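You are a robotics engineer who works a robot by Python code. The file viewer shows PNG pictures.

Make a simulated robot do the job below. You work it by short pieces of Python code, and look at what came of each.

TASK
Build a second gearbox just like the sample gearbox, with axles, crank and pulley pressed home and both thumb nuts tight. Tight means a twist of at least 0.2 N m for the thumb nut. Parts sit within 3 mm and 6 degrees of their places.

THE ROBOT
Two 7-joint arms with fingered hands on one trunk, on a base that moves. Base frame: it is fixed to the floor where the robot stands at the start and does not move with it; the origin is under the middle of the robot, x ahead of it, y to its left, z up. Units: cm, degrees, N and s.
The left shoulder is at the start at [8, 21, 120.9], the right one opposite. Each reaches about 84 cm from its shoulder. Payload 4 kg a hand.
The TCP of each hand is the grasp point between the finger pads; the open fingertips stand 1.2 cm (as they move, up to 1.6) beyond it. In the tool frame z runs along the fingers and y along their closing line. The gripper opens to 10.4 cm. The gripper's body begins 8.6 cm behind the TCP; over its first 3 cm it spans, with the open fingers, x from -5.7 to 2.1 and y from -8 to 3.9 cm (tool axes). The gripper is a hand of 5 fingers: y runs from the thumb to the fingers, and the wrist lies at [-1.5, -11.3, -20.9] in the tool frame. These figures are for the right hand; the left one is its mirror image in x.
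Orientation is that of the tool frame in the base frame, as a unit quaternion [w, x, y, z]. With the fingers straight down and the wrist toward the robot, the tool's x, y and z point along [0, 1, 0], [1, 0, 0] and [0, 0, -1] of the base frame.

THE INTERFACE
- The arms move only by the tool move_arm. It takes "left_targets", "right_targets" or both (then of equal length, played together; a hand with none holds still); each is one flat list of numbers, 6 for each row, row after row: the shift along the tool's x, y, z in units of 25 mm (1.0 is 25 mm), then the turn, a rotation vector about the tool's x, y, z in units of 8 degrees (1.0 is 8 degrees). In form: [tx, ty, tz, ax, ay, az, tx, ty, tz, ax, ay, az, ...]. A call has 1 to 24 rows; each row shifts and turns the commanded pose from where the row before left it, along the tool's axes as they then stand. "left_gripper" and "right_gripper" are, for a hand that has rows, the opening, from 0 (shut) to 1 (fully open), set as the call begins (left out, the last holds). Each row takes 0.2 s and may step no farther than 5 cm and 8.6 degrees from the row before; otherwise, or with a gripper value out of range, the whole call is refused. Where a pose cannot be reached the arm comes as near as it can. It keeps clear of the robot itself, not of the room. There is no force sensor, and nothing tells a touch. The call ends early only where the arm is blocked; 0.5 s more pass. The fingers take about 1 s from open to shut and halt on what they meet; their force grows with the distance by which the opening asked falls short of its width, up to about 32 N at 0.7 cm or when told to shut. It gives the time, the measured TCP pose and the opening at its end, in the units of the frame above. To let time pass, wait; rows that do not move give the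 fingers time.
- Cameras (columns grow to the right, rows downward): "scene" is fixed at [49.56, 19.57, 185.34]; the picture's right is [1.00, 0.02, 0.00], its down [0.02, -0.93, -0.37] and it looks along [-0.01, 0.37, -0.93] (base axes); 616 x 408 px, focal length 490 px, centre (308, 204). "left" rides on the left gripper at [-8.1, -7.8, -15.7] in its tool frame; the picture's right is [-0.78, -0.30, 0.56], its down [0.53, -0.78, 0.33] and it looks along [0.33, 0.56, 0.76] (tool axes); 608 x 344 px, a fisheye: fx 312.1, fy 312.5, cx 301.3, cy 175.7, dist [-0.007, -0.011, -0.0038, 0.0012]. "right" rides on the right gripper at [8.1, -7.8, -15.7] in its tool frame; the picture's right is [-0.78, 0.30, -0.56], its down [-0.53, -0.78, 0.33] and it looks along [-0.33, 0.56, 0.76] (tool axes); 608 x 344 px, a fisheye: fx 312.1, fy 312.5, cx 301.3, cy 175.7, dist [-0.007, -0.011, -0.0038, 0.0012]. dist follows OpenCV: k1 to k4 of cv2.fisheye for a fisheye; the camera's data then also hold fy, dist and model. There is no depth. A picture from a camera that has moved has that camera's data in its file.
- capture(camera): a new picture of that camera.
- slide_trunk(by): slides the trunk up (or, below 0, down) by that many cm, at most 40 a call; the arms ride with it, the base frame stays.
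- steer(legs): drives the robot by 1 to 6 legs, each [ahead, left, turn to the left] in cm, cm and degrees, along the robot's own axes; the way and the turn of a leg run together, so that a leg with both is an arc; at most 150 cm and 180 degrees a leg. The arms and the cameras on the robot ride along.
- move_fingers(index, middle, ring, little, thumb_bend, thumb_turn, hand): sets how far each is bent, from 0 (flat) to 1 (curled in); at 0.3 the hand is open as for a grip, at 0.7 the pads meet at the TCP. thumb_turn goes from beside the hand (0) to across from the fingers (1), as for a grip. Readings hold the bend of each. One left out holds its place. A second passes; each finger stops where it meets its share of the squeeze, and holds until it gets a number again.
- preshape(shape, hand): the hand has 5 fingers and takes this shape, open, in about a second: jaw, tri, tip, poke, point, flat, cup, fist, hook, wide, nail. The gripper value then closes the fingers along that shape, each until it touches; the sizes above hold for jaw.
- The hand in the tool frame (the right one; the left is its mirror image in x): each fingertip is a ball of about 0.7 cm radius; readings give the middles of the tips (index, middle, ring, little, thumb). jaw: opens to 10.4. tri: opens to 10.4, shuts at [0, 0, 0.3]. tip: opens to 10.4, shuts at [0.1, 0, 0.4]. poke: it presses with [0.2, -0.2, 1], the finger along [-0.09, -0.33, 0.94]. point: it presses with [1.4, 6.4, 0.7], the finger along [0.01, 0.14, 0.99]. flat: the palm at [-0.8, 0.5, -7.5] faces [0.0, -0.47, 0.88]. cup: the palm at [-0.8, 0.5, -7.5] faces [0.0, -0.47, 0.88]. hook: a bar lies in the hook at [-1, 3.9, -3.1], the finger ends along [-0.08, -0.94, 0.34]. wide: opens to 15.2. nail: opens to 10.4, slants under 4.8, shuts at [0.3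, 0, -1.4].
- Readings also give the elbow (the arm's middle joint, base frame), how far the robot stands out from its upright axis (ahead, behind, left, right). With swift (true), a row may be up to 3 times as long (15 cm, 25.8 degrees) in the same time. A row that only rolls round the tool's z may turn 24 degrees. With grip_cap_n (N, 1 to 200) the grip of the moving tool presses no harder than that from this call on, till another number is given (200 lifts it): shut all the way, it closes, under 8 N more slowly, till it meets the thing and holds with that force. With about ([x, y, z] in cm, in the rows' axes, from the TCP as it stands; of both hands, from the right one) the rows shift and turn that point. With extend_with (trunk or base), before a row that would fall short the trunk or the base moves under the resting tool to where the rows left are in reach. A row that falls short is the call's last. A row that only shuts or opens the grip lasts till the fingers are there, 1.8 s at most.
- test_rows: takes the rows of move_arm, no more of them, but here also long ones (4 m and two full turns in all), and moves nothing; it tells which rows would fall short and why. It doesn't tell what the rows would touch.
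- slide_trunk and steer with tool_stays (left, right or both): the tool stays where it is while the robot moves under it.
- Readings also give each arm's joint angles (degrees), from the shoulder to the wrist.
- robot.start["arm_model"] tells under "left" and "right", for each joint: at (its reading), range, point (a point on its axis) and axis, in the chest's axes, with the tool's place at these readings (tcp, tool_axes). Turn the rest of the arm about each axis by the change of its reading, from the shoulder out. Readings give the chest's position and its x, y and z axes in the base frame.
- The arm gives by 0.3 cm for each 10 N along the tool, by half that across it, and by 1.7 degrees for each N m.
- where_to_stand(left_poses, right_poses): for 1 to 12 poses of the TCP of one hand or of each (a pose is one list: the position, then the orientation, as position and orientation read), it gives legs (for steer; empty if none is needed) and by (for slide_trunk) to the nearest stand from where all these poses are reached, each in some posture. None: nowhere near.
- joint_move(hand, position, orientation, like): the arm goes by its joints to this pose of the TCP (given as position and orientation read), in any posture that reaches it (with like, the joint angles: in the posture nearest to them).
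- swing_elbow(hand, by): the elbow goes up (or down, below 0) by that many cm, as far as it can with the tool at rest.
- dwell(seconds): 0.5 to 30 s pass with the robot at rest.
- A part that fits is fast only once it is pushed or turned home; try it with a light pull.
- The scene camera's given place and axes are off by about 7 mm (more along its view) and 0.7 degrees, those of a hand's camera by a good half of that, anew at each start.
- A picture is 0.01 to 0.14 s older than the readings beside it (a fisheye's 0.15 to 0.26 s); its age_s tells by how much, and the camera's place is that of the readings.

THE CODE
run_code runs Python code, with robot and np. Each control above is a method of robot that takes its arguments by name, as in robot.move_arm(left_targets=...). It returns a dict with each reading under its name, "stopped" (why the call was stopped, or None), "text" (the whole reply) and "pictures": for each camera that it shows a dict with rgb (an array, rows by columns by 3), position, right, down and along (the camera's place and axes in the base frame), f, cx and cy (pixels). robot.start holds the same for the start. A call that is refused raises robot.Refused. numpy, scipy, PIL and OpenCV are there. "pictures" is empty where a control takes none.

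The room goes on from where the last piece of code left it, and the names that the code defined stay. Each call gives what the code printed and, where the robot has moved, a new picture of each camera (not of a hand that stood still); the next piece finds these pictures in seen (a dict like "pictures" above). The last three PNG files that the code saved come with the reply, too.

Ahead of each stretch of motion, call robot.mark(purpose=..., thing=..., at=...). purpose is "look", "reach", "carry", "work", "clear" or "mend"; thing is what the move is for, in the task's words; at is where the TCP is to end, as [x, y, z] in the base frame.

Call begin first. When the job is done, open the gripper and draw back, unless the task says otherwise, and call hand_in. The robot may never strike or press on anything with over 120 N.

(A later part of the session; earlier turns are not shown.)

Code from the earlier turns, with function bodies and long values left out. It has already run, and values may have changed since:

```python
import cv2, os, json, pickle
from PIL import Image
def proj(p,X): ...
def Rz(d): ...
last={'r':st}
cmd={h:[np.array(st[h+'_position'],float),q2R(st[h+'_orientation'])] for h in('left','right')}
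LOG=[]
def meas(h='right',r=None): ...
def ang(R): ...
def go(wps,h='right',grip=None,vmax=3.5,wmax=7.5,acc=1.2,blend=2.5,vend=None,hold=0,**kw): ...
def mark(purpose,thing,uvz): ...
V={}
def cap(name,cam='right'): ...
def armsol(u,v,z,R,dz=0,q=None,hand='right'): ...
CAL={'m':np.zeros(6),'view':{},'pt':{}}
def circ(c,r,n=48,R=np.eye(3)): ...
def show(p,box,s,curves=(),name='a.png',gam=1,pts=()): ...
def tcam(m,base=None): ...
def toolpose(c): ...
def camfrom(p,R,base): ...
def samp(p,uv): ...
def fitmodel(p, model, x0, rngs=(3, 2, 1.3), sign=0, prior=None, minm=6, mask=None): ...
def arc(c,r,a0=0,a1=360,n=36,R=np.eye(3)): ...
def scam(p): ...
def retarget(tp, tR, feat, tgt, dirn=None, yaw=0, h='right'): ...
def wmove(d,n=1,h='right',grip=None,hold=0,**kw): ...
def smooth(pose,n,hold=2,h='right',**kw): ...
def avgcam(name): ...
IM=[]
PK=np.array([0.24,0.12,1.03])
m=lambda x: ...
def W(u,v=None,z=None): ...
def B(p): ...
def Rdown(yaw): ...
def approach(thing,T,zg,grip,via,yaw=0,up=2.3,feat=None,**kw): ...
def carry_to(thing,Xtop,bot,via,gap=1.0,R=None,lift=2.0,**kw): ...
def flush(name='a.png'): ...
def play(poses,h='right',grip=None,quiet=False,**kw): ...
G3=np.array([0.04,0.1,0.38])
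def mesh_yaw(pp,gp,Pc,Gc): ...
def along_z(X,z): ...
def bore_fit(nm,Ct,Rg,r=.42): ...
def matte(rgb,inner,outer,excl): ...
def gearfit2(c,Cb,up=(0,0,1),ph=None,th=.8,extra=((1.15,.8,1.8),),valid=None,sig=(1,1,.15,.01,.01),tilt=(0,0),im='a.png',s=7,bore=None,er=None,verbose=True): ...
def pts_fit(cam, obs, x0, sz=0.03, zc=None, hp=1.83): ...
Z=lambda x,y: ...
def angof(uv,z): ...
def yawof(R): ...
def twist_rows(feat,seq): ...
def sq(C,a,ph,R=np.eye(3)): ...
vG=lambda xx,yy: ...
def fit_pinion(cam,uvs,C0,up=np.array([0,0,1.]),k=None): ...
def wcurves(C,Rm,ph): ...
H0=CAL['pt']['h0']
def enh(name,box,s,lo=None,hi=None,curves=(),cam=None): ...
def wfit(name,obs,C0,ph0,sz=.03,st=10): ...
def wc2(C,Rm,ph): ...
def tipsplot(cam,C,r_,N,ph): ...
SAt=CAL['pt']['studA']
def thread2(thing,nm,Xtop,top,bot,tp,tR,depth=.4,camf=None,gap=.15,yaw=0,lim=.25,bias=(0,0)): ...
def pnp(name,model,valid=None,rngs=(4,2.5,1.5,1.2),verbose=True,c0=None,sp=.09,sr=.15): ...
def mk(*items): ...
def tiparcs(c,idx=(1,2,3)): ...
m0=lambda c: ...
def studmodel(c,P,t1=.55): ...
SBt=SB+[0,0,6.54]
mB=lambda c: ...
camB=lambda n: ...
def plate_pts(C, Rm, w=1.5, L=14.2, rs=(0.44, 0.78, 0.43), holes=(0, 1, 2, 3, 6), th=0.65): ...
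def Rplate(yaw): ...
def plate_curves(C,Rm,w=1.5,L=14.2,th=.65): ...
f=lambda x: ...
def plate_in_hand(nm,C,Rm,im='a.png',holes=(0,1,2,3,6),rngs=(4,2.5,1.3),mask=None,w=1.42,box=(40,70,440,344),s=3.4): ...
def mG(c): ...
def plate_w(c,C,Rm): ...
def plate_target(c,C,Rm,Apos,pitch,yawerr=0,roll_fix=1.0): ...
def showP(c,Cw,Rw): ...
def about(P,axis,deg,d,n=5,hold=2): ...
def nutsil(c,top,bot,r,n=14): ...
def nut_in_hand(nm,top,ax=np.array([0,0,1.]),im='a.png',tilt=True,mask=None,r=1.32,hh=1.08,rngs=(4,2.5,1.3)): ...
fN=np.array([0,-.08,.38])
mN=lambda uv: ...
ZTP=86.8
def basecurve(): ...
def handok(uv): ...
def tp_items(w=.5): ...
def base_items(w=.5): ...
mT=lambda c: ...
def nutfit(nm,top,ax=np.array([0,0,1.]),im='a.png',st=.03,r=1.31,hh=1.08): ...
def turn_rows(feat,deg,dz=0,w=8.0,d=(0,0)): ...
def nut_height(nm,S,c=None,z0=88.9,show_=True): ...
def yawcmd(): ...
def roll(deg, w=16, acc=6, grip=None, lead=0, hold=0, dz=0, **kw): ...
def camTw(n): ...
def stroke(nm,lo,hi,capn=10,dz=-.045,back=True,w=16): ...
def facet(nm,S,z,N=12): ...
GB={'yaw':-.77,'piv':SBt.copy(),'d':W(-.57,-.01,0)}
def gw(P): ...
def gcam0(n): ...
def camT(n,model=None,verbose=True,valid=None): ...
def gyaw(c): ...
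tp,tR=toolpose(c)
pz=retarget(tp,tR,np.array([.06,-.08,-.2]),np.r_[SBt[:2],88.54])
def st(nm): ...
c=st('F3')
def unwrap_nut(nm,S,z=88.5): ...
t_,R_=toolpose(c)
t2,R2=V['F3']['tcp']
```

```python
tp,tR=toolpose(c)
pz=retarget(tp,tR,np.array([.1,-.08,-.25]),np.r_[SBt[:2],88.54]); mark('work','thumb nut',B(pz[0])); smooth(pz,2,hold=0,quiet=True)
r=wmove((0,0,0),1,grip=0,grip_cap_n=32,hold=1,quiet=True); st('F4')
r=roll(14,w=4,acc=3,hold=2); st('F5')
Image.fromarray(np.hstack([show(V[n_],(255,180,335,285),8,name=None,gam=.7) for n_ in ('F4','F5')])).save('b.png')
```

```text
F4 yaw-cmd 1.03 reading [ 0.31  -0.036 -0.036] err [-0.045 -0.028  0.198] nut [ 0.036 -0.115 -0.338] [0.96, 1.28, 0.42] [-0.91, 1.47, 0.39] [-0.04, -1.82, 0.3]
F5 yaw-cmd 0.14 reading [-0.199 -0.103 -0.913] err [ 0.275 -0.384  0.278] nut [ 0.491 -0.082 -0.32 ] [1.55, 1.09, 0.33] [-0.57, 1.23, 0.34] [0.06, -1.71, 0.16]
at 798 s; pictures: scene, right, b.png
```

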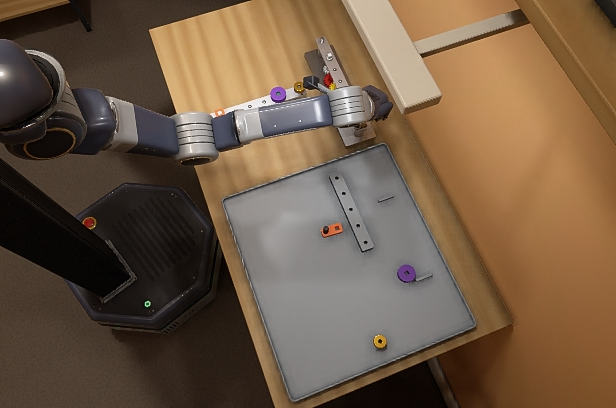

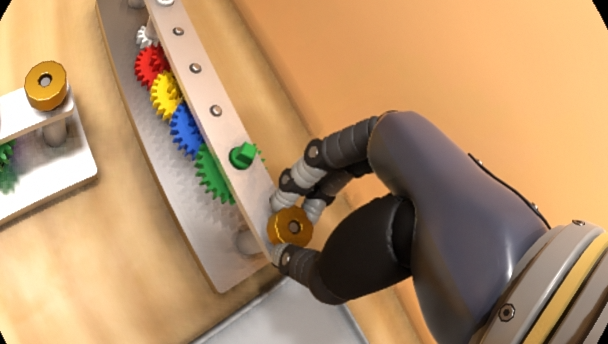

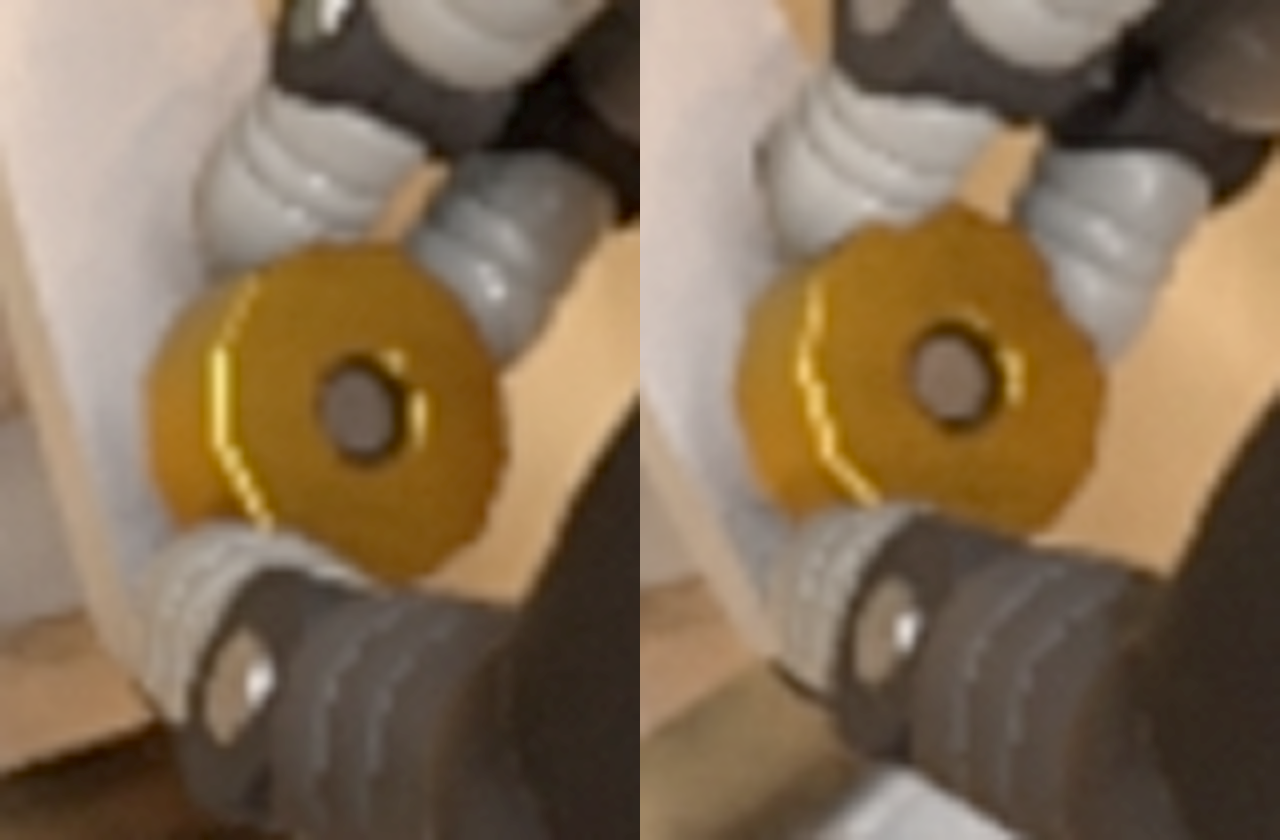

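```python
import inspect
print({k:B(CAL['pt'][k]) for k in ['nut1','nut2','pul','crk','knob','key']})
print(fN, G3, PK)
```

```text
{'nut1': array([66.948, 41.969, 82.343]), 'nut2': array([71.504,  3.404, 82.344]), 'pul': array([82.952, 14.547, 81.751]), 'crk': array([72.642, 29.572, 81.549]), 'knob': array([69.945, 29.745, 83.553]), 'key': array([84.093, 32.426, 81.082])}
[ 0.   -0.08  0.38] [0.04 0.1  0.38] [0.24 0.12 1.03]
at 798 s; pictures: none, as the robot has not moved
```

```python
p=B(cmd['right'][0]); mark('clear','thumb nut',p+[0,0,2.6])
r=wmove((0,0,0),1,grip=.40,quiet=True,grip_cap_n=8)
r=go([(p[0],p[1],p[2]+2.6)],vmax=1.2,acc=.6,hold=2)
cap('G1'); c=camT('G1'); t_,R_=toolpose(c)
print(B(gw(t_)),B(meas()[0]),B(toolpose(avgcam('G1'))[0]),gyaw(c),yawcmd())
nut_height('G1',SBt,c,88.54)
```

```text
t=801.1 right uvz [86.608 50.029 90.85 ] err [ 0.059 -0.092  0.218] rot err [-0.145  0.148 -0.333] gap 4.3 stopped None
pnp G1 [-0.04   0.007 -0.085  0.15  -0.135 -0.146] med 0.16 n 149
[86.52  50.125 90.878] [86.608 50.029 90.85 ] [86.607 50.054 90.848] 34.68988066681291 34.000309516738
G1 nut top z 88.535 [ 0.    -0.001  0.435] res 0.22
at 801 s; pictures: scene, right, a.png
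```

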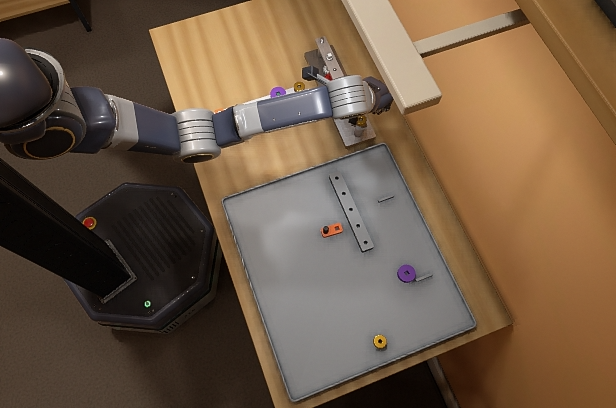

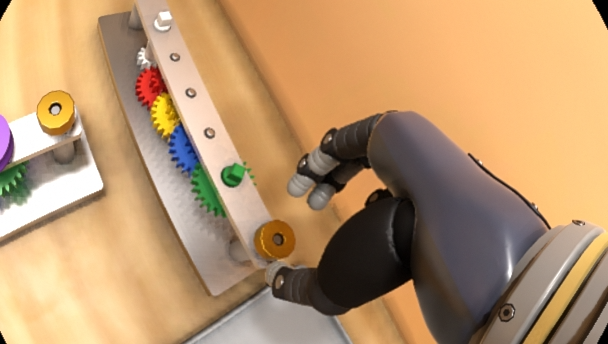

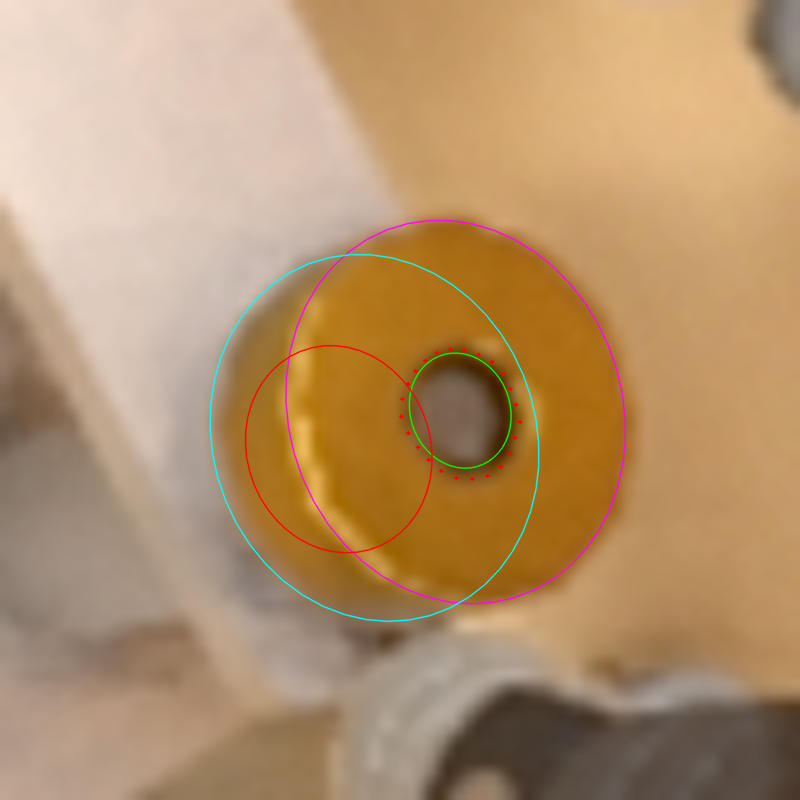

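```python
s=scam(seen['scene']); CAL['sc_last']=s
T=CAL['pt']['nut2']
u,v=proj(s,T)[0]; IM.append(show(s,(u-20,v-20,u+20,v+20),14,[circ(T,1.31),circ(T,.39),circ(T-[0,0,1.1],1.31)],None))
IM.append(show(s,(u-20,v-20,u+20,v+20),14,[],None)); flush('a.png')
T=CAL['pt']['pul']; u,v=proj(s,T)[0]; IM.append(show(s,(u-20,v-20,u+30,v+20),12,[circ(T,1.8)],None))
T=CAL['pt']['crk']; u,v=proj(s,T)[0]; IM.append(show(s,(u-30,v-20,u+20,v+20),12,[circ(T,.45),circ(CAL['pt']['knob'],.6)],None)); flush('b.png')
for yw in (0,-10,-20,-30,-40,-50):
    q,e,pts=armsol(71.5,3.4,81.7,Rdown(yw)); print(yw,q.round(0),e)
print(robot.start['arm_model']['right'])
```

```text
0 [ 70.  55.  30.  23.  12. -62. -76.] 0.002946630192372234
-10 [ 66.  50.  32.  33.   9. -60. -66.] 0.0018040002475462316
-20 [ 61.  47.  34.  40.   5. -57. -54.] 0.0012329012727155322
-30 [ 57.  44.  36.  44.  -1. -53. -42.] 0.0009371101095192253
-40 [ 54.  43.  37.  47.  -8. -50. -28.] 0.0009949763748678504
-50 [ 50.  42.  38.  49. -17. -48. -12.] 0.0014172620675215579
{'at': [-35.3, 61.95, -2.93, 75.95, -19.68, -106.22, 26.47], 'range': [[-107.0, 107.0], [-66.0, 124.0], [-147.0, 147.0], [2.0, 147.0], [-164.0, 164.0], [-115.0, 115.0], [-172.0, 172.0]], 'point': [[7.77, -21.29, 6.97], [7.78, -21.28, -0.03], [14.27, -16.68, -4.24], [28.71, -6.57, -15.83], [32.44, -3.32, -7.36], [42.98, 5.37, 7.79], [47.21, 5.38, 2.21]], 'axis': [[0.0018, 0.0023, -1.0], [0.5779, -0.8161, -0.0008], [0.7211, 0.5111, -0.4678], [0.5967, -0.8012, 0.0444], [0.5166, 0.4259, 0.7428], [0.3551, -0.896, 0.2668], [0.6038, 0.0019, -0.7971]], 'slides': [False, False, False, False, False, False, False], 'tcp': [54.38, 6.92, -13.1], 'tool_axes': [[0.0002, 1.0, 0.0026], [1.0, -0.0002, 0.0025], [0.0025, 0.0026, -1.0]]}
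at 801 s; pictures: a.png, b.png
```

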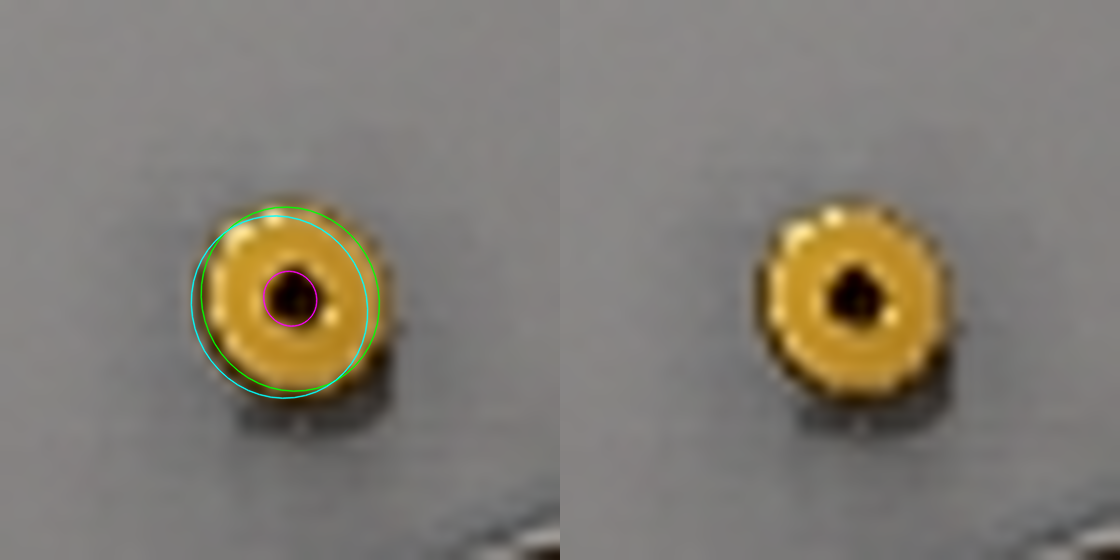

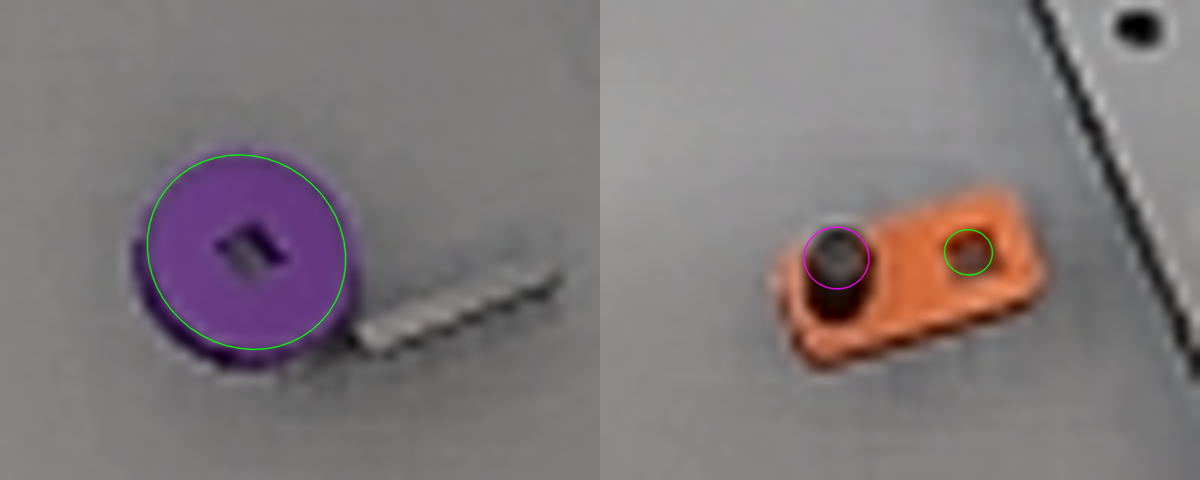

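```python
T=CAL['pt']['nut2']
r=approach('thumb nut',T,T[2]-.58,.40,[(83,40,91,20),(73,10,89,-17)],yaw=-20,up=2.0,feat=fN)
cap('N2'); c=avgcam('N2')
x,e,res=fitmodel(c,lambda x:arc(np.r_[x,T[2]],.41,0,360,24),T[:2],sign=1,minm=5,rngs=(8,4,2.5,1.3)); print(B(np.r_[x,T[2]]),res)
T2=np.r_[x,T[2]]; u,v=proj(c,T2)[0]
show(c,(u-50,v-40,u+40,v+45),10,[circ(T2,.41),circ(T2,1.31),circ(T2-[0,0,1.1],1.31),circ(T2-[0,0,1.83],.75)],pts=e,gam=.75)
print(r['right_fingertips'])
```

```text
t=805.1 right uvz [71.116  3.57  84.07 ] err [-0.294 -0.007 -0.074] rot err [ 0.256 -0.011 -0.217] gap 4.3 stopped None
[71.551  3.547 82.344] 0.10024181433075496
[[0.85, 2.77, 0.42], [-0.74, 2.77, 0.48], [-2.52, -0.68, -5.48], [-3.6, -0.82, -6.17], [0.0, -2.97, 0.31]]
at 805 s; pictures: scene, right, a.png
```

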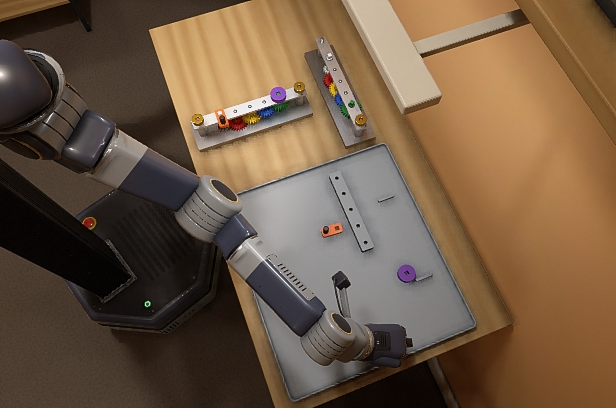

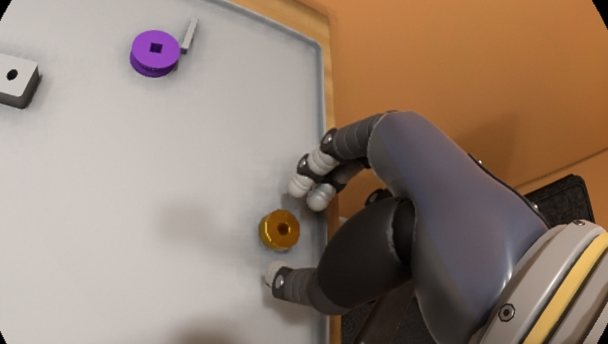

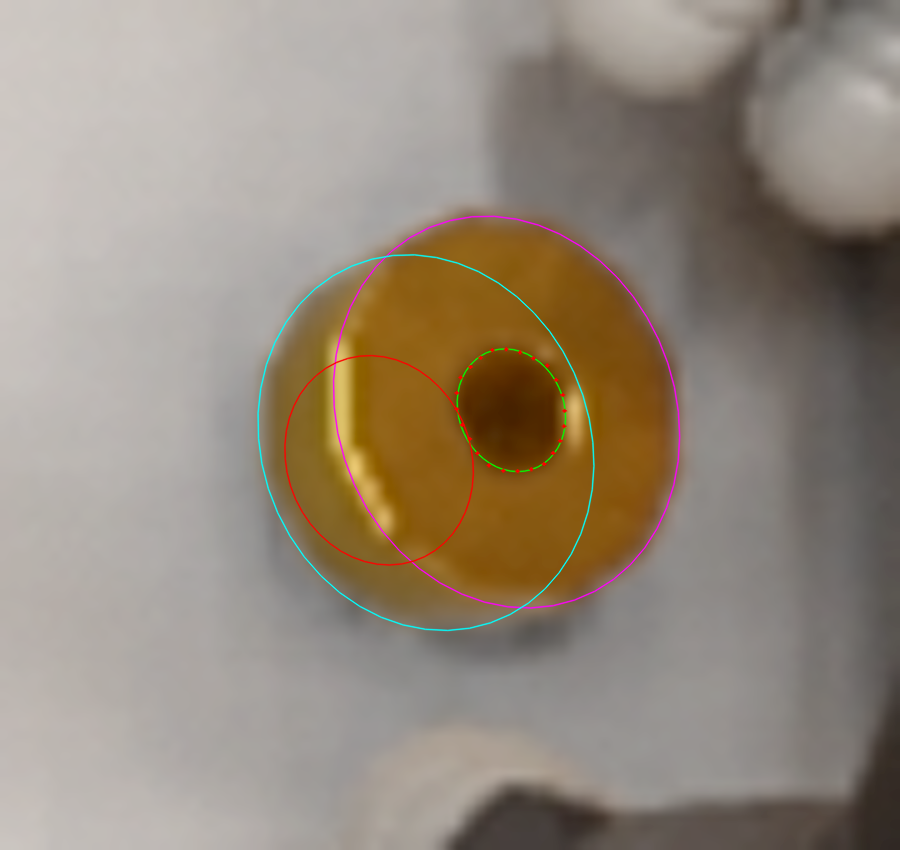

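```python
tp,tR=toolpose(c)
pz=retarget(tp,tR,fN,T2-[0,0,.58],np.array([0,0,1.]),0); mark('reach','thumb nut',B(pz[0]))
r=smooth(pz,5,hold=2); cap('N2b')
q=tcam(CAL['m'],V['N2b']); c=avgcam('N2b'); tp,tR=toolpose(c); t0=tR.T@(T2-tp); print('expected',t0)
a,d=nutfit('N2b',t0,st=.002)
```

```text
t=806.6 right uvz [71.812  3.504 82.23 ] err [-0.106 -0.118 -0.005] rot err [ 0.446 -0.051 -0.217] gap 4.3 stopped None
expected [-0.122 -0.226 -0.094]
nut top [-0.247 -0.074 -0.094] axis [-0. -0.  1.] bore [-0.207 -0.11 ] res 0.23 n 35
at 807 s; pictures: scene, right, a.png
```

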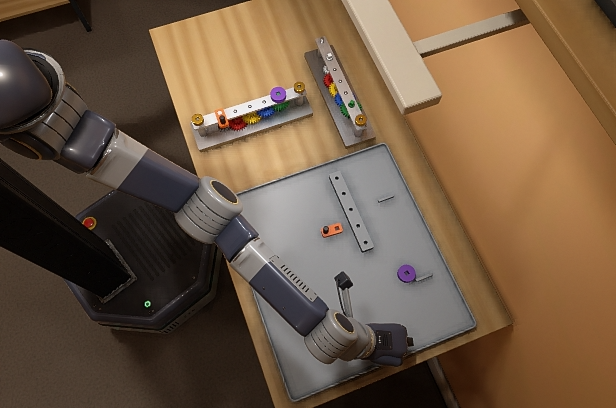

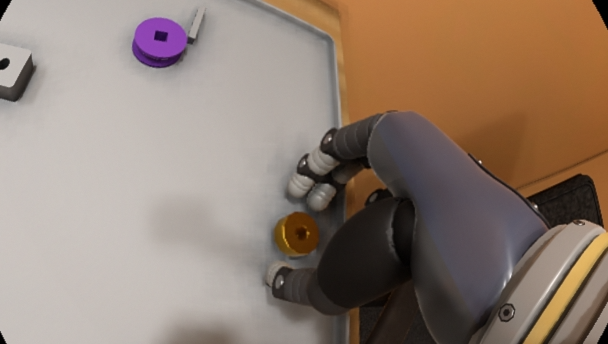

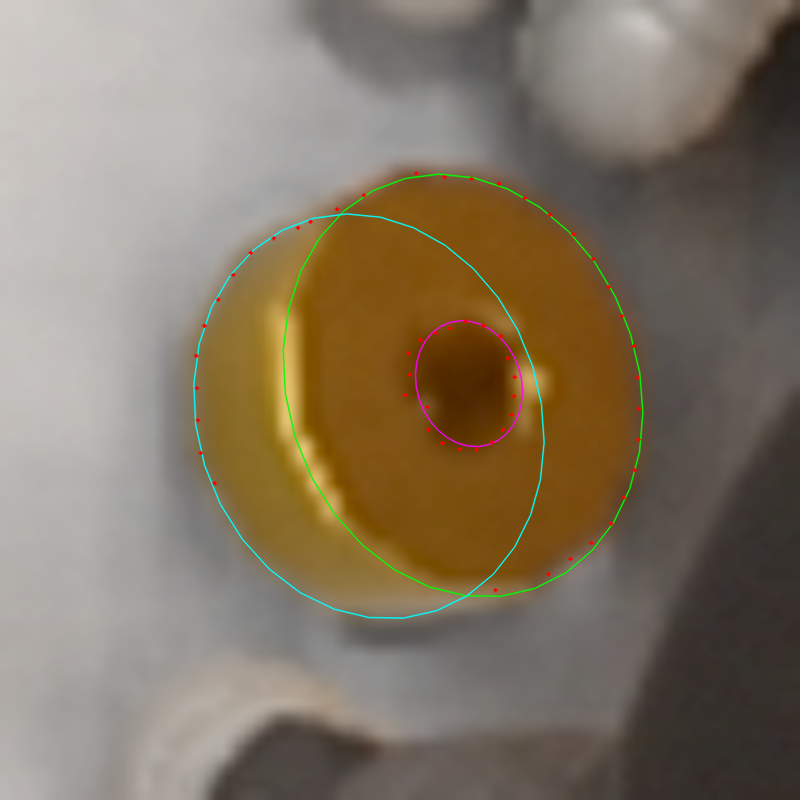

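```python
p,R=cmd['right']; p2=p+R@np.array([-.22,0,.12]); mark('reach','thumb nut',B(p2))
r=play([(p+(p2-p)*.6,R),(p2,R),(p2,R)],quiet=True)
r=wmove((0,0,0),1,grip=0,grip_cap_n=8); print(r['right_fingertips'])
cap('N2c'); a,d=nutfit('N2c',np.array([0.05,-.06,-.22]),st=.002)
```

```text
t=808.8 right uvz [71.559  3.358 82.05 ] err [-0.284 -0.056 -0.066] rot err [ 0.446 -0.051 -0.217] gap 1.87 stopped None
[[0.87, 1.41, 0.36], [-0.81, 1.55, 0.39], [-2.46, -0.65, -5.73], [-3.61, -0.73, -6.26], [-0.03, -2.0, 0.28]]
nut top [-0.063 -0.291 -0.22 ] axis [-0. -0.  1.] bore [-0.042 -0.3  ] res 0.26 n 33
at 809 s; pictures: scene, right, a.png
```

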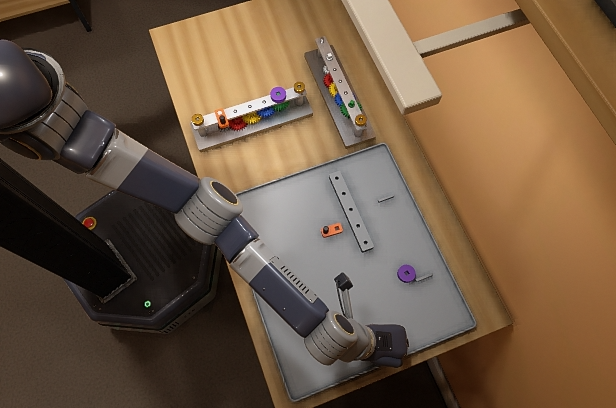

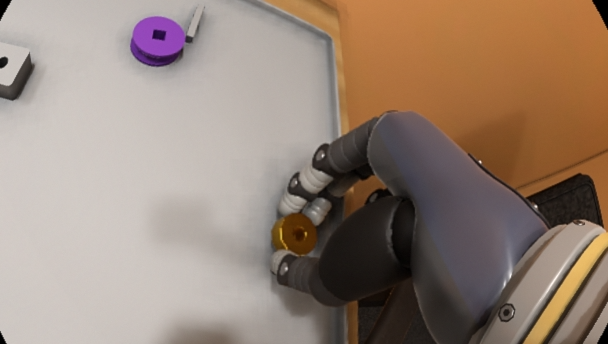

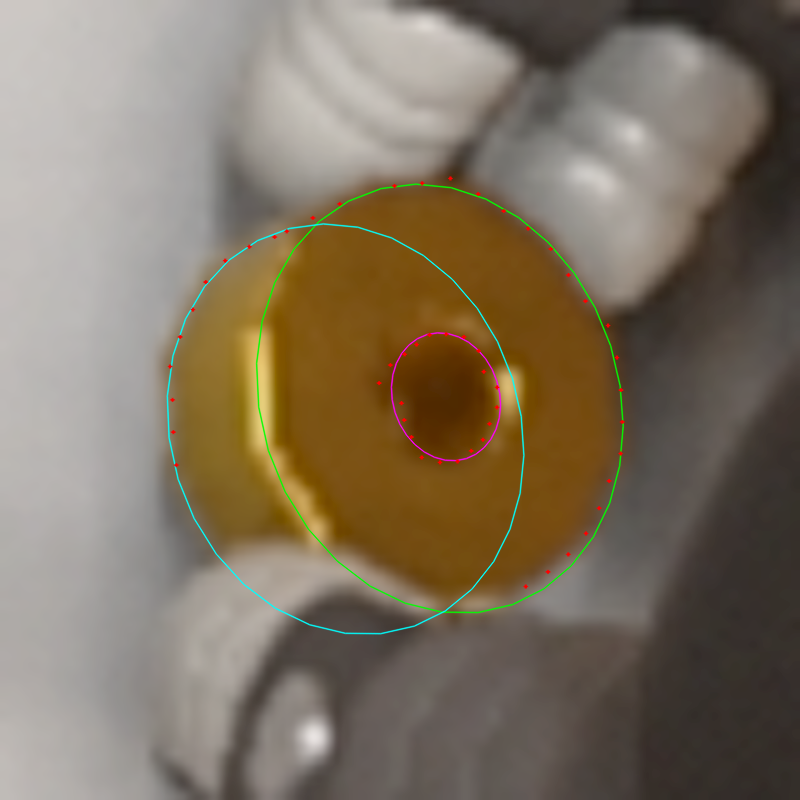

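```python
SA=gw(SAt); print(B(SA))
a_=B(SA)
q=np.array([-20,50,10,50,0,-80,-30.])
for yw in (80,70,60,50,40,30,20,10,0,-10,-20,-30,-40,-50,-60):
    q,e,pts=armsol(a_[0],a_[1],88.6,Rdown(yw),q=q); print(yw,q.round(0),'%.3f'%e,[p.round(0) for p in pts[3:]])
print(LOG[-30][2][:1500])
```

```text
[86.567 75.08  88.336]
80 [  1.  71.  23.   4.  15. -62. -77.] 0.131 [array([ 57.,  56., 116.]), array([ 67.,  58., 115.]), array([ 86.,  64., 110.]), array([ 87.,  68., 104.])]
70 [ -4.  63.  23.  21.  13. -63. -65.] 0.001 [array([ 55.,  57., 112.]), array([ 65.,  59., 112.]), array([ 84.,  64., 110.]), array([ 86.,  68., 104.])]
60 [ -7.  58.  23.  31.   9. -62. -54.] 0.001 [array([ 53.,  58., 109.]), array([ 62.,  59., 111.]), array([ 82.,  65., 110.]), array([ 84.,  68., 104.])]
50 [-10.  54.  24.  38.   4. -60. -41.] 0.000 [array([ 51.,  58., 108.]), array([ 61.,  60., 110.]), array([ 80.,  65., 110.]), array([ 83.,  69., 104.])]
40 [-13.  52.  24.  42.  -2. -58. -28.] 0.000 [array([ 50.,  59., 107.]), array([ 59.,  61., 109.]), array([ 79.,  67., 110.]), array([ 82.,  69., 104.])]
30 [-16.  50.  24.  45. -10. -56. -14.] 0.000 [array([ 49.,  59., 106.]), array([ 58.,  62., 109.]), array([ 77.,  68., 110.]), array([ 81.,  70., 104.])]
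20 [-18.  50.  24.  45. -18. -56.   1.] 0.000 [array([ 48.,  60., 106.]), array([ 57.,  63., 109.]), array([ 76.,  70., 110.]), array([ 80.,  71., 104.])]
10 [-20.  50.  23.  45. -27. -56.  16.] 0.000 [array([ 48.,  60., 106.]), array([ 57.,  64., 109.]), array([ 76.,  72., 110.]), array([ 80.,  72., 104.])]
0 [-21.  52.  22.  42. -35. -59.  31.] 0.000 [array([ 48.,  61., 107.]), array([ 57.,  65., 109.]), array([ 75.,  74., 110.]), array([ 79.,  74., 104.])]
-10 [-22.  54.  21.  37. -42. -62.  45.] 0.000 [array([ 48.,  62., 108.]), array([ 57.,  66., 110.]), array([ 75.,  76., 110.]), array([ 79.,  75., 104.])]
-20 [-22.  58.  19.  30. -47. -65.  59.] 0.001 [array([ 49.,  62., 109.]), array([ 58.,  67., 111.]), array([ 75.,  78., 110.]), array([ 79.,  76., 104.])]
-30 [-21.  63.  18.  20. -51. -68.  73.] 0.001 [array([ 51.,  63., 112.]), array([ 59.,  68., 112.]), array([ 76.,  79., 110.]), array([ 80.,  77., 104.])]
-40 [-19.  71.  16.   4. -54. -70.  89.] 0.188 [array([ 53.,  64., 115.]), array([ 61.,  69., 115.]), array([ 77.,  81., 110.]), array([ 80.,  78., 104.])]
-50 [-19.  71.  16.   4. -54. -74.  97.] 1.420 [array([ 53.,  64., 116.]), array([ 61.,  69., 115.]), array([ 77.,  81., 110.]), array([ 80.,  78., 104.])]
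-60 [-19.  72.  16.   4. -53. -77. 105.] 2.661 [array([ 53.,  64., 116.]), array([ 61.,  69., 115.]), array([ 77.,  81., 110.]), array([ 79.,  78., 104.])]
time_s: 746.2
left_position: [-4.63, 118.64, 109.25]
left_orientation: [0.0, 0.412, 0.911, -0.001]
left_finger_gap: 10.36
left_shape: jaw
left_bend: [0.3, 0.3, 0.3, 0.3, 0.3, 0.97]
left_fingertips: [[-0.51, 5.81, 0.28], [1.09, 5.94, 0.41], [2.79, 5.98, 0.03], [4.3, 5.63, -1.89], [-0.04, -5.9, 0.2]]
left_joint angles: [85.7, 50.0, -48.0, 120.8, 59.2, -103.4, 4.2]
left_elbow: [-30.62, 102.84, 106.41]
right_position: [61.87, 78.85, 88.45]
right_orientation: [0.004, 0.001, 1.0, 0.0]
right_finger_gap: 3.59
right_shape: tri
right_bend: [0.57, 0.57, 0.95, 0.96, 0.56, 1.0]
right_fingertips: [[0.84, 2.41, 0.42], [-0.88, 2.5, 0.35], [-2.46, -0.76, -5.61], [-3.52, -0.79, -6.22], [-0.01, -2.31, 0.2]]
right_joint angles: [21.5, 54.2, 17.5, 36.6, 22.6, -83.5, -83.0]
right_elbow: [33.18, 62.92, 107.75]
right joints allow a turn about the tool's z of: [160.0, -20.0]
trunk travel left (down, up): [-64.4, 19.6]
robot x, y, heading: [-8.19, 65.15, 40.9]
stands out: [68.0, 27.0, 50.5, 51.2]
chest position: [-7.98, 65.33, 126.95]
chest axes: [[0.7514, 0.6598, -0.0024], [-0.6598, 0.7514, -0.0003], [0.0016, 0.0018, 1.0]]
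at 809 s; pictures: none, as the robot has not moved
```

```python
for dz in (0,-4,-6,-9,-12):
    q=np.array([-16,50,24,45,-10,-56,-14.]); out=[]
    for yw in (20,40,60,70,80,90):
        q,e,pts=armsol(a_[0],a_[1],88.4,Rdown(yw),dz=dz,q=q); out.append((yw,int(q[3]),round(e,2),int(pts[3][2])))
    q=np.array([-16,50,24,45,-10,-56,-14.])
    for yw in (0,-20,-30,-40,-50,-60):
        q,e,pts=armsol(a_[0],a_[1],88.4,Rdown(yw),dz=dz,q=q); out.append((yw,int(q[3]),round(e,2),int(pts[3][2])))
    print(dz,out)
print(last['r']['text'])
```

```text
0 [(20, 45, np.float64(0.0), 106), (40, 41, np.float64(0.0), 106), (60, 30, np.float64(0.0), 109), (70, 20, np.float64(0.0), 111), (80, 4, np.float64(0.17), 115), (90, 4, np.float64(1.4), 115), (0, 41, np.float64(0.0), 106), (-20, 30, np.float64(0.0), 109), (-30, 19, np.float64(0.0), 111), (-40, 4, np.float64(0.23), 115), (-50, 4, np.float64(1.46), 115), (-60, 4, np.float64(2.7), 115)]
-4 [(20, 50, np.float64(0.0), 102), (40, 46, np.float64(0.0), 103), (60, 36, np.float64(0.0), 105), (70, 27, np.float64(0.0), 107), (80, 14, np.float64(0.0), 111), (90, 4, np.float64(0.71), 113), (0, 46, np.float64(0.0), 103), (-20, 36, np.float64(0.0), 105), (-30, 27, np.float64(0.0), 107), (-40, 13, np.float64(0.0), 110), (-50, 4, np.float64(0.77), 113), (-60, 4, np.float64(2.03), 113)]
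-6 [(20, 51, np.float64(0.0), 101), (40, 48, np.float64(0.0), 102), (60, 38, np.float64(0.0), 104), (70, 30, np.float64(0.0), 106), (80, 18, np.float64(0.0), 109), (90, 4, np.float64(0.44), 112), (0, 48, np.float64(0.0), 101), (-20, 38, np.float64(0.0), 104), (-30, 30, np.float64(0.0), 105), (-40, 17, np.float64(0.0), 108), (-50, 4, np.float64(0.5), 112), (-60, 4, np.float64(1.76), 112)]
-9 [(20, 54, np.float64(0.0), 99), (40, 51, np.float64(0.0), 100), (60, 41, np.float64(0.0), 102), (70, 33, np.float64(0.0), 104), (80, 22, np.float64(0.0), 106), (90, 4, np.float64(0.11), 110), (0, 50, np.float64(0.0), 99), (-20, 41, np.float64(0.0), 101), (-30, 33, np.float64(0.0), 103), (-40, 21, np.float64(0.0), 106), (-50, 4, np.float64(0.17), 110), (-60, 4, np.float64(1.44), 110)]
-12 [(20, 55, np.float64(0.0), 97), (40, 52, np.float64(0.0), 98), (60, 43, np.float64(0.0), 100), (70, 35, np.float64(0.0), 102), (80, 25, np.float64(0.0), 104), (90, 7, np.float64(0.0), 108), (0, 52, np.float64(0.0), 97), (-20, 42, np.float64(0.0), 99), (-30, 35, np.float64(0.0), 101), (-40, 24, np.float64(0.0), 104), (-50, 5, np.float64(0.0), 108), (-60, 4, np.float64(1.21), 109)]
time_s: 808.8
left_position: [-4.53, 118.51, 109.21]
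left_orientation: [0.0, 0.412, 0.911, -0.001]
left_finger_gap: 10.36
left_shape: jaw
left_bend: [0.3, 0.3, 0.3, 0.3, 0.3, 0.97]
left_fingertips: [[-0.51, 5.81, 0.28], [1.09, 5.94, 0.41], [2.79, 5.98, 0.03], [4.3, 5.63, -1.89], [-0.04, -5.9, 0.2]]
left_joint angles: [85.6, 50.0, -48.2, 120.6, 59.0, -103.2, 4.2]
left_elbow: [-30.29, 103.04, 106.7]
right_position: [65.09, 29.92, 82.05]
right_orientation: [-0.002, 0.696, 0.718, 0.001]
right_finger_gap: 1.87
right_shape: tri
right_bend: [0.65, 0.63, 0.96, 0.97, 0.61, 1.0]
right_fingertips: [[0.87, 1.41, 0.36], [-0.81, 1.55, 0.39], [-2.46, -0.65, -5.73], [-3.61, -0.73, -6.26], [-0.03, -2.0, 0.28]]
right_joint angles: [60.0, 48.0, 38.6, 39.6, 2.2, -57.1, -55.1]
right_elbow: [32.59, 48.72, 105.6]
right joints allow a turn about the tool's z of: [100.0, -30.0]
trunk travel left (down, up): [-64.4, 19.6]
robot x, y, heading: [-8.19, 65.15, 40.9]
stands out: [45.6, 27.0, 50.4, 81.0]
chest position: [-8.01, 65.29, 126.97]
chest axes: [[0.7514, 0.6598, -0.0015], [-0.6598, 0.7514, 0.0004], [0.0014, 0.0007, 1.0]]
at 809 s; pictures: none, as the robot has not moved
```

```python
top=np.array([-.045,-.29,-.22]); bot=top+[0,0,1.83]
carry_to('thumb nut',SA,bot,[(73,12,90,-14),(82,42,93.5,25),(86,68,93.5,58)],gap=.7,R=Rdown(62),lift=2.0)
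wmove((0,0,0),1,quiet=True)
cap('A1'); a,d=nutfit('A1',top,st=.01,im='b.png'); c=camT('A1'); tp,tR=toolpose(c)
print(B(gw(tp)),B(meas()[0]),gyaw(c),B(tp+tR@bot-SAt),B(tR[:,2]))
show(c,(0,0,608,344),2,plate_curves() if False else [circ(SAt,.35),circ(np.r_[SAt[:2],ZTP],.35),circ(SBt+[0,0,.2],1.31)],'a.png',pts=CAL['e']);
```

```text
t=816.7 right uvz [86.668 75.404 90.84 ] err [ 0.174 -0.153  0.194] rot err [ 0.159 -0.201 -0.423] gap 1.7 stopped None
[0.91, 1.34, 0.42] [0.02, -1.96, 0.32]
nut top [-0.125 -0.179 -0.22 ] axis [-0.001 -0.002  1.   ] bore [-0.111 -0.126] res 0.49 n 34
pnp A1 [-0.095  0.005 -0.02   0.218 -0.283  0.201] med 0.17 n 31
[86.472 75.492 90.786] [86.688 75.375 90.85 ] 62.41418913472678 [-0.197  0.144  0.839] [-0.002  0.007 -1.   ]
at 817 s; pictures: scene, right, b.png, a.png
```

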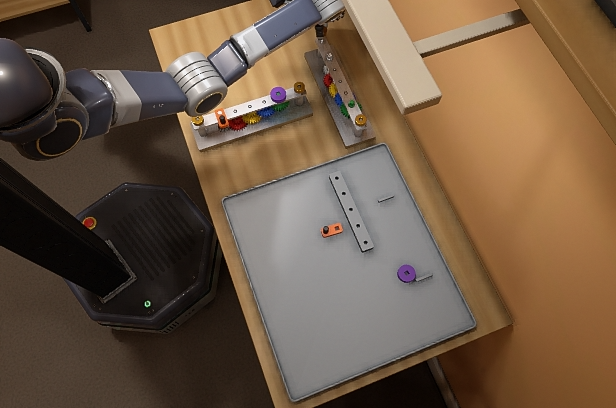

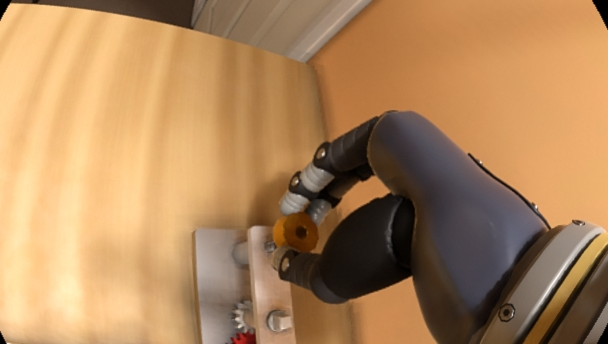

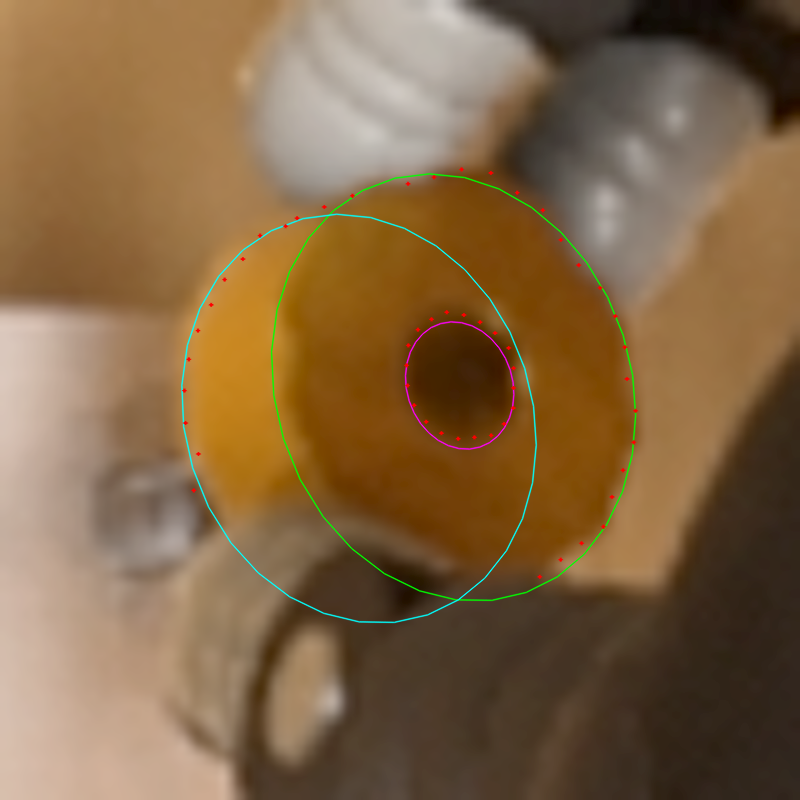

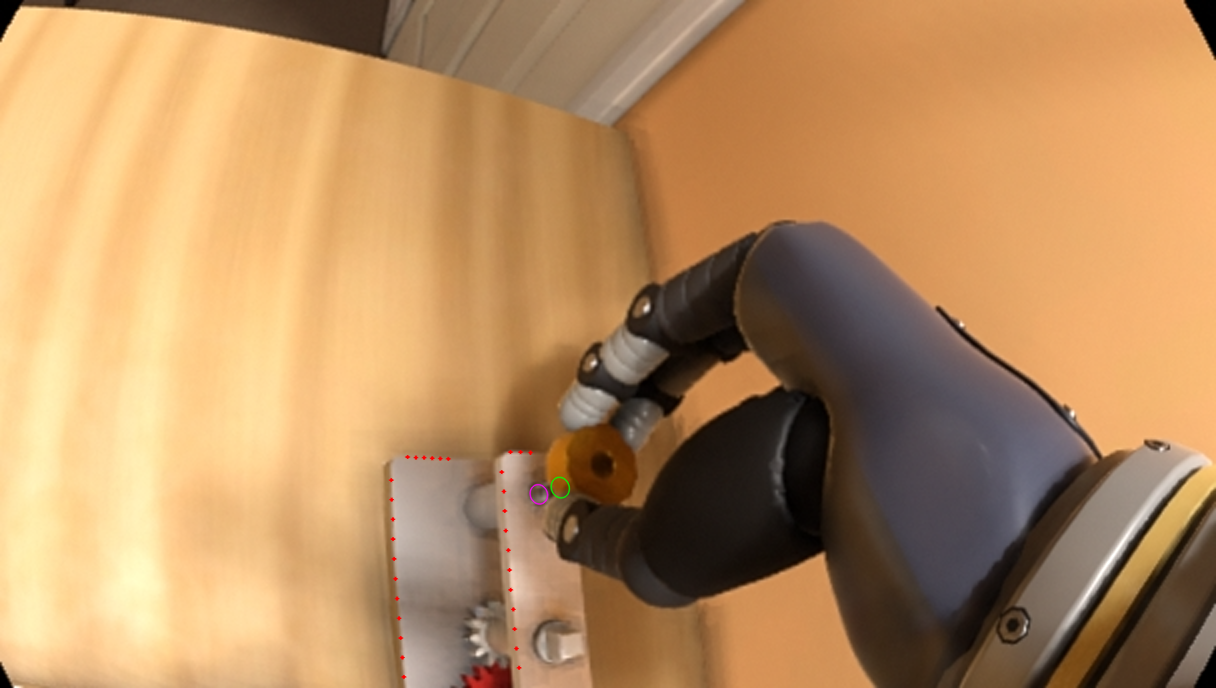

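```python
def fcirc(ft):
    P=np.array([ft[0],ft[1],ft[4]])[:,:2]; A=np.c_[2*P,np.ones(3)]; s=np.linalg.solve(A,(P**2).sum(1)); return s[:2],np.sqrt(s[2]+s[:2]@s[:2])
print(last['r']['right_fingertips'],fcirc(last['r']['right_fingertips']),fcirc(V['N2c']['tips']))
print([k for k in V][-60:])
for nm,tp_ in (('N2c',[-.042,-.3,-.22]),('A1',[-.11,-.13,-.22])):
    q=tcam(CAL['m'],V[nm]); tp_=np.array(tp_); 
    IM.append(show(q,(262,200,327,268),12,[circ(tp_,1.31),circ(tp_,.39),circ(tp_+[0,0,1.1],1.31)],None,gam=.6))
flush('a.png')
u,v=proj(c,SAt)[0]
show(c,(u-45,v-30,u+45,v+95),8,[circ(SAt,.35),circ(np.r_[SAt[:2],ZTP],.35),circ(np.r_[CAL['pt']['h0'][:2],ZTP],.75),circ(np.r_[CAL['pt']['h0'][:2],87.05],.72)],'b.png',pts=CAL['e'],gam=.8);print(B(CAL['pt']['h0']),B(H0) if 'H0' in globals() else None)
```

```text
[[0.91, 1.34, 0.42], [-0.81, 1.55, 0.39], [-2.5, -0.56, -6.61], [-3.75, -0.64, -7.05], [0.02, -1.96, 0.32]] (array([-0.144, -0.146]), np.float64(1.8217192278514647)) (array([-0.106, -0.156]), np.float64(1.845496396912909))
['M3b', 'M4', 'M5', 'N0', 'N1o', 'N1', 'N2', 'N3a', 'N3b', 'N4', 'N5', 'P0', 'P1o', 'P1', 'P2', 'P3', 'P4', 'P5o', 'P5', 'P6', 'P7', 'P8', 'P9', 'P10', 'P11', 'P12', 'P13', 'P14', 'P15', 'Q0', 'Q1o', 'Q1', 'Q2', 'Q3a', 'Q3b', 'Q4', 'Q5', 'Q6', 'Q7', 'Q8_0', 'Q8_1', 'Q8_2', 'Q8_3', 'Q8_4', 'Q8_5', 'Q9', 'Q8_6e', 'Q8_6', 'Q8_7e', 'Q8_7', 'Q8_8e', 'Q8_8', 'Q8_9e', 'Q8_9', 'Q8_10e', 'Q8_10', 'F0', 'N2b', 'N2c', 'A1']
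[86.815 69.809 81.797] [86.815 69.809 81.797]
at 817 s; pictures: a.png, b.png
```

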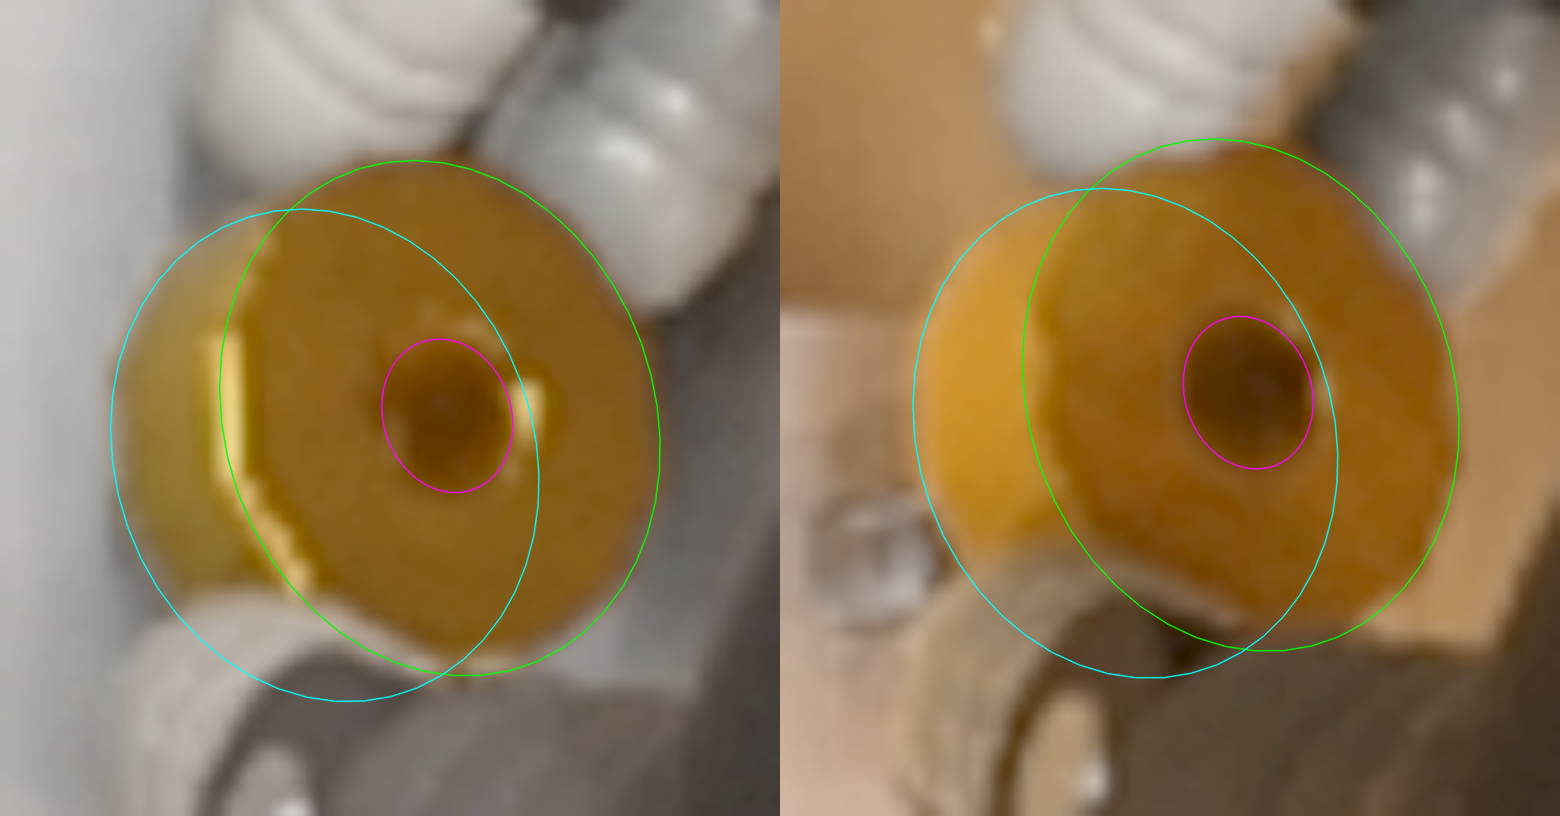

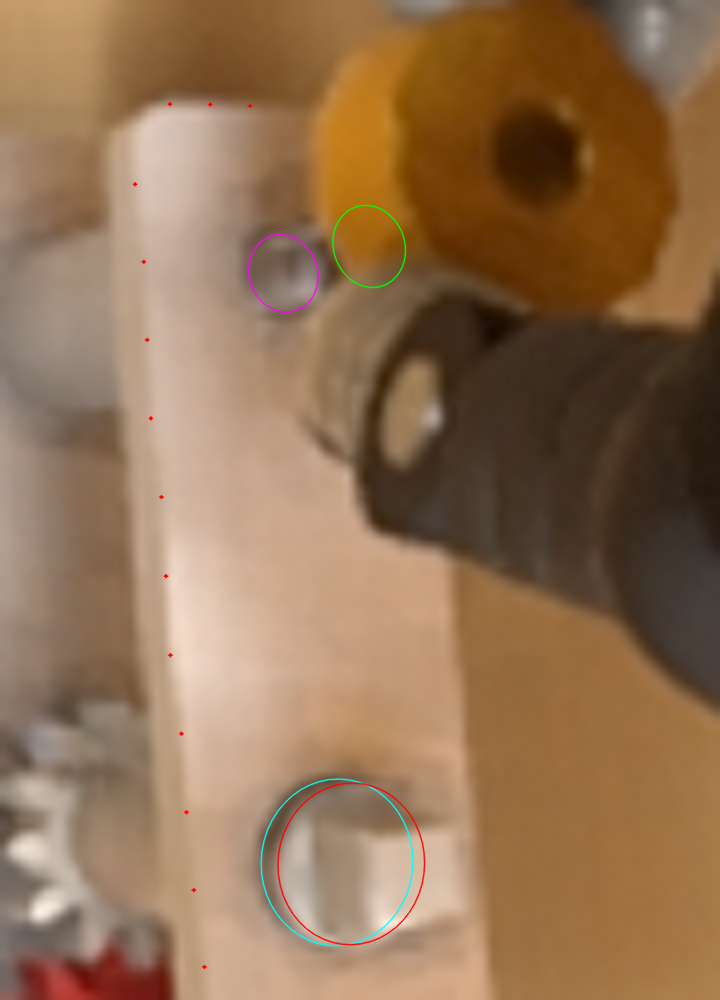

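```python
top=np.array([-.12,-.14,-.22]); bot=top+[0,0,1.83]
print(B(tp+tR@bot-SAt))
c,tp,tR,ok=thread2('thumb nut','A2',SAt,top,bot,tp,tR,depth=.5,camf=lambda n:camT(n),gap=.15,yaw=0,lim=.2)
nm='A2b' if ok else 'A2a'
a,d=nutfit(nm,top,st=.002,im='b.png'); print(fcirc(last['r']['right_fingertips']))
u,v=proj(c,SAt)[0]
show(c,(u-45,v-30,u+45,v+95),8,[circ(SAt,.35),circ(np.r_[SAt[:2],ZTP],.35),circ(np.r_[CAL['pt']['h0'][:2],ZTP],.75),circ(np.r_[CAL['pt']['h0'][:2],87.05],.72)],'a.png',pts=CAL['e'],gam=.8);
```

```text
[-0.061  0.242  0.839]
pnp A2a [ 0.29  -0.139 -0.826  0.269 -0.25   0.156] med 0.40 n 32
at tip [-0.227 -0.189  1.073] tilt [-0.188  0.204]
too far off
nut top [-0.126 -0.18  -0.22 ] axis [-0. -0.  1.] bore [-0.112 -0.129] res 0.37 n 34
(array([-0.144, -0.146]), np.float64(1.8217192278514647))
at 818 s; pictures: scene, right, b.png, a.png
```

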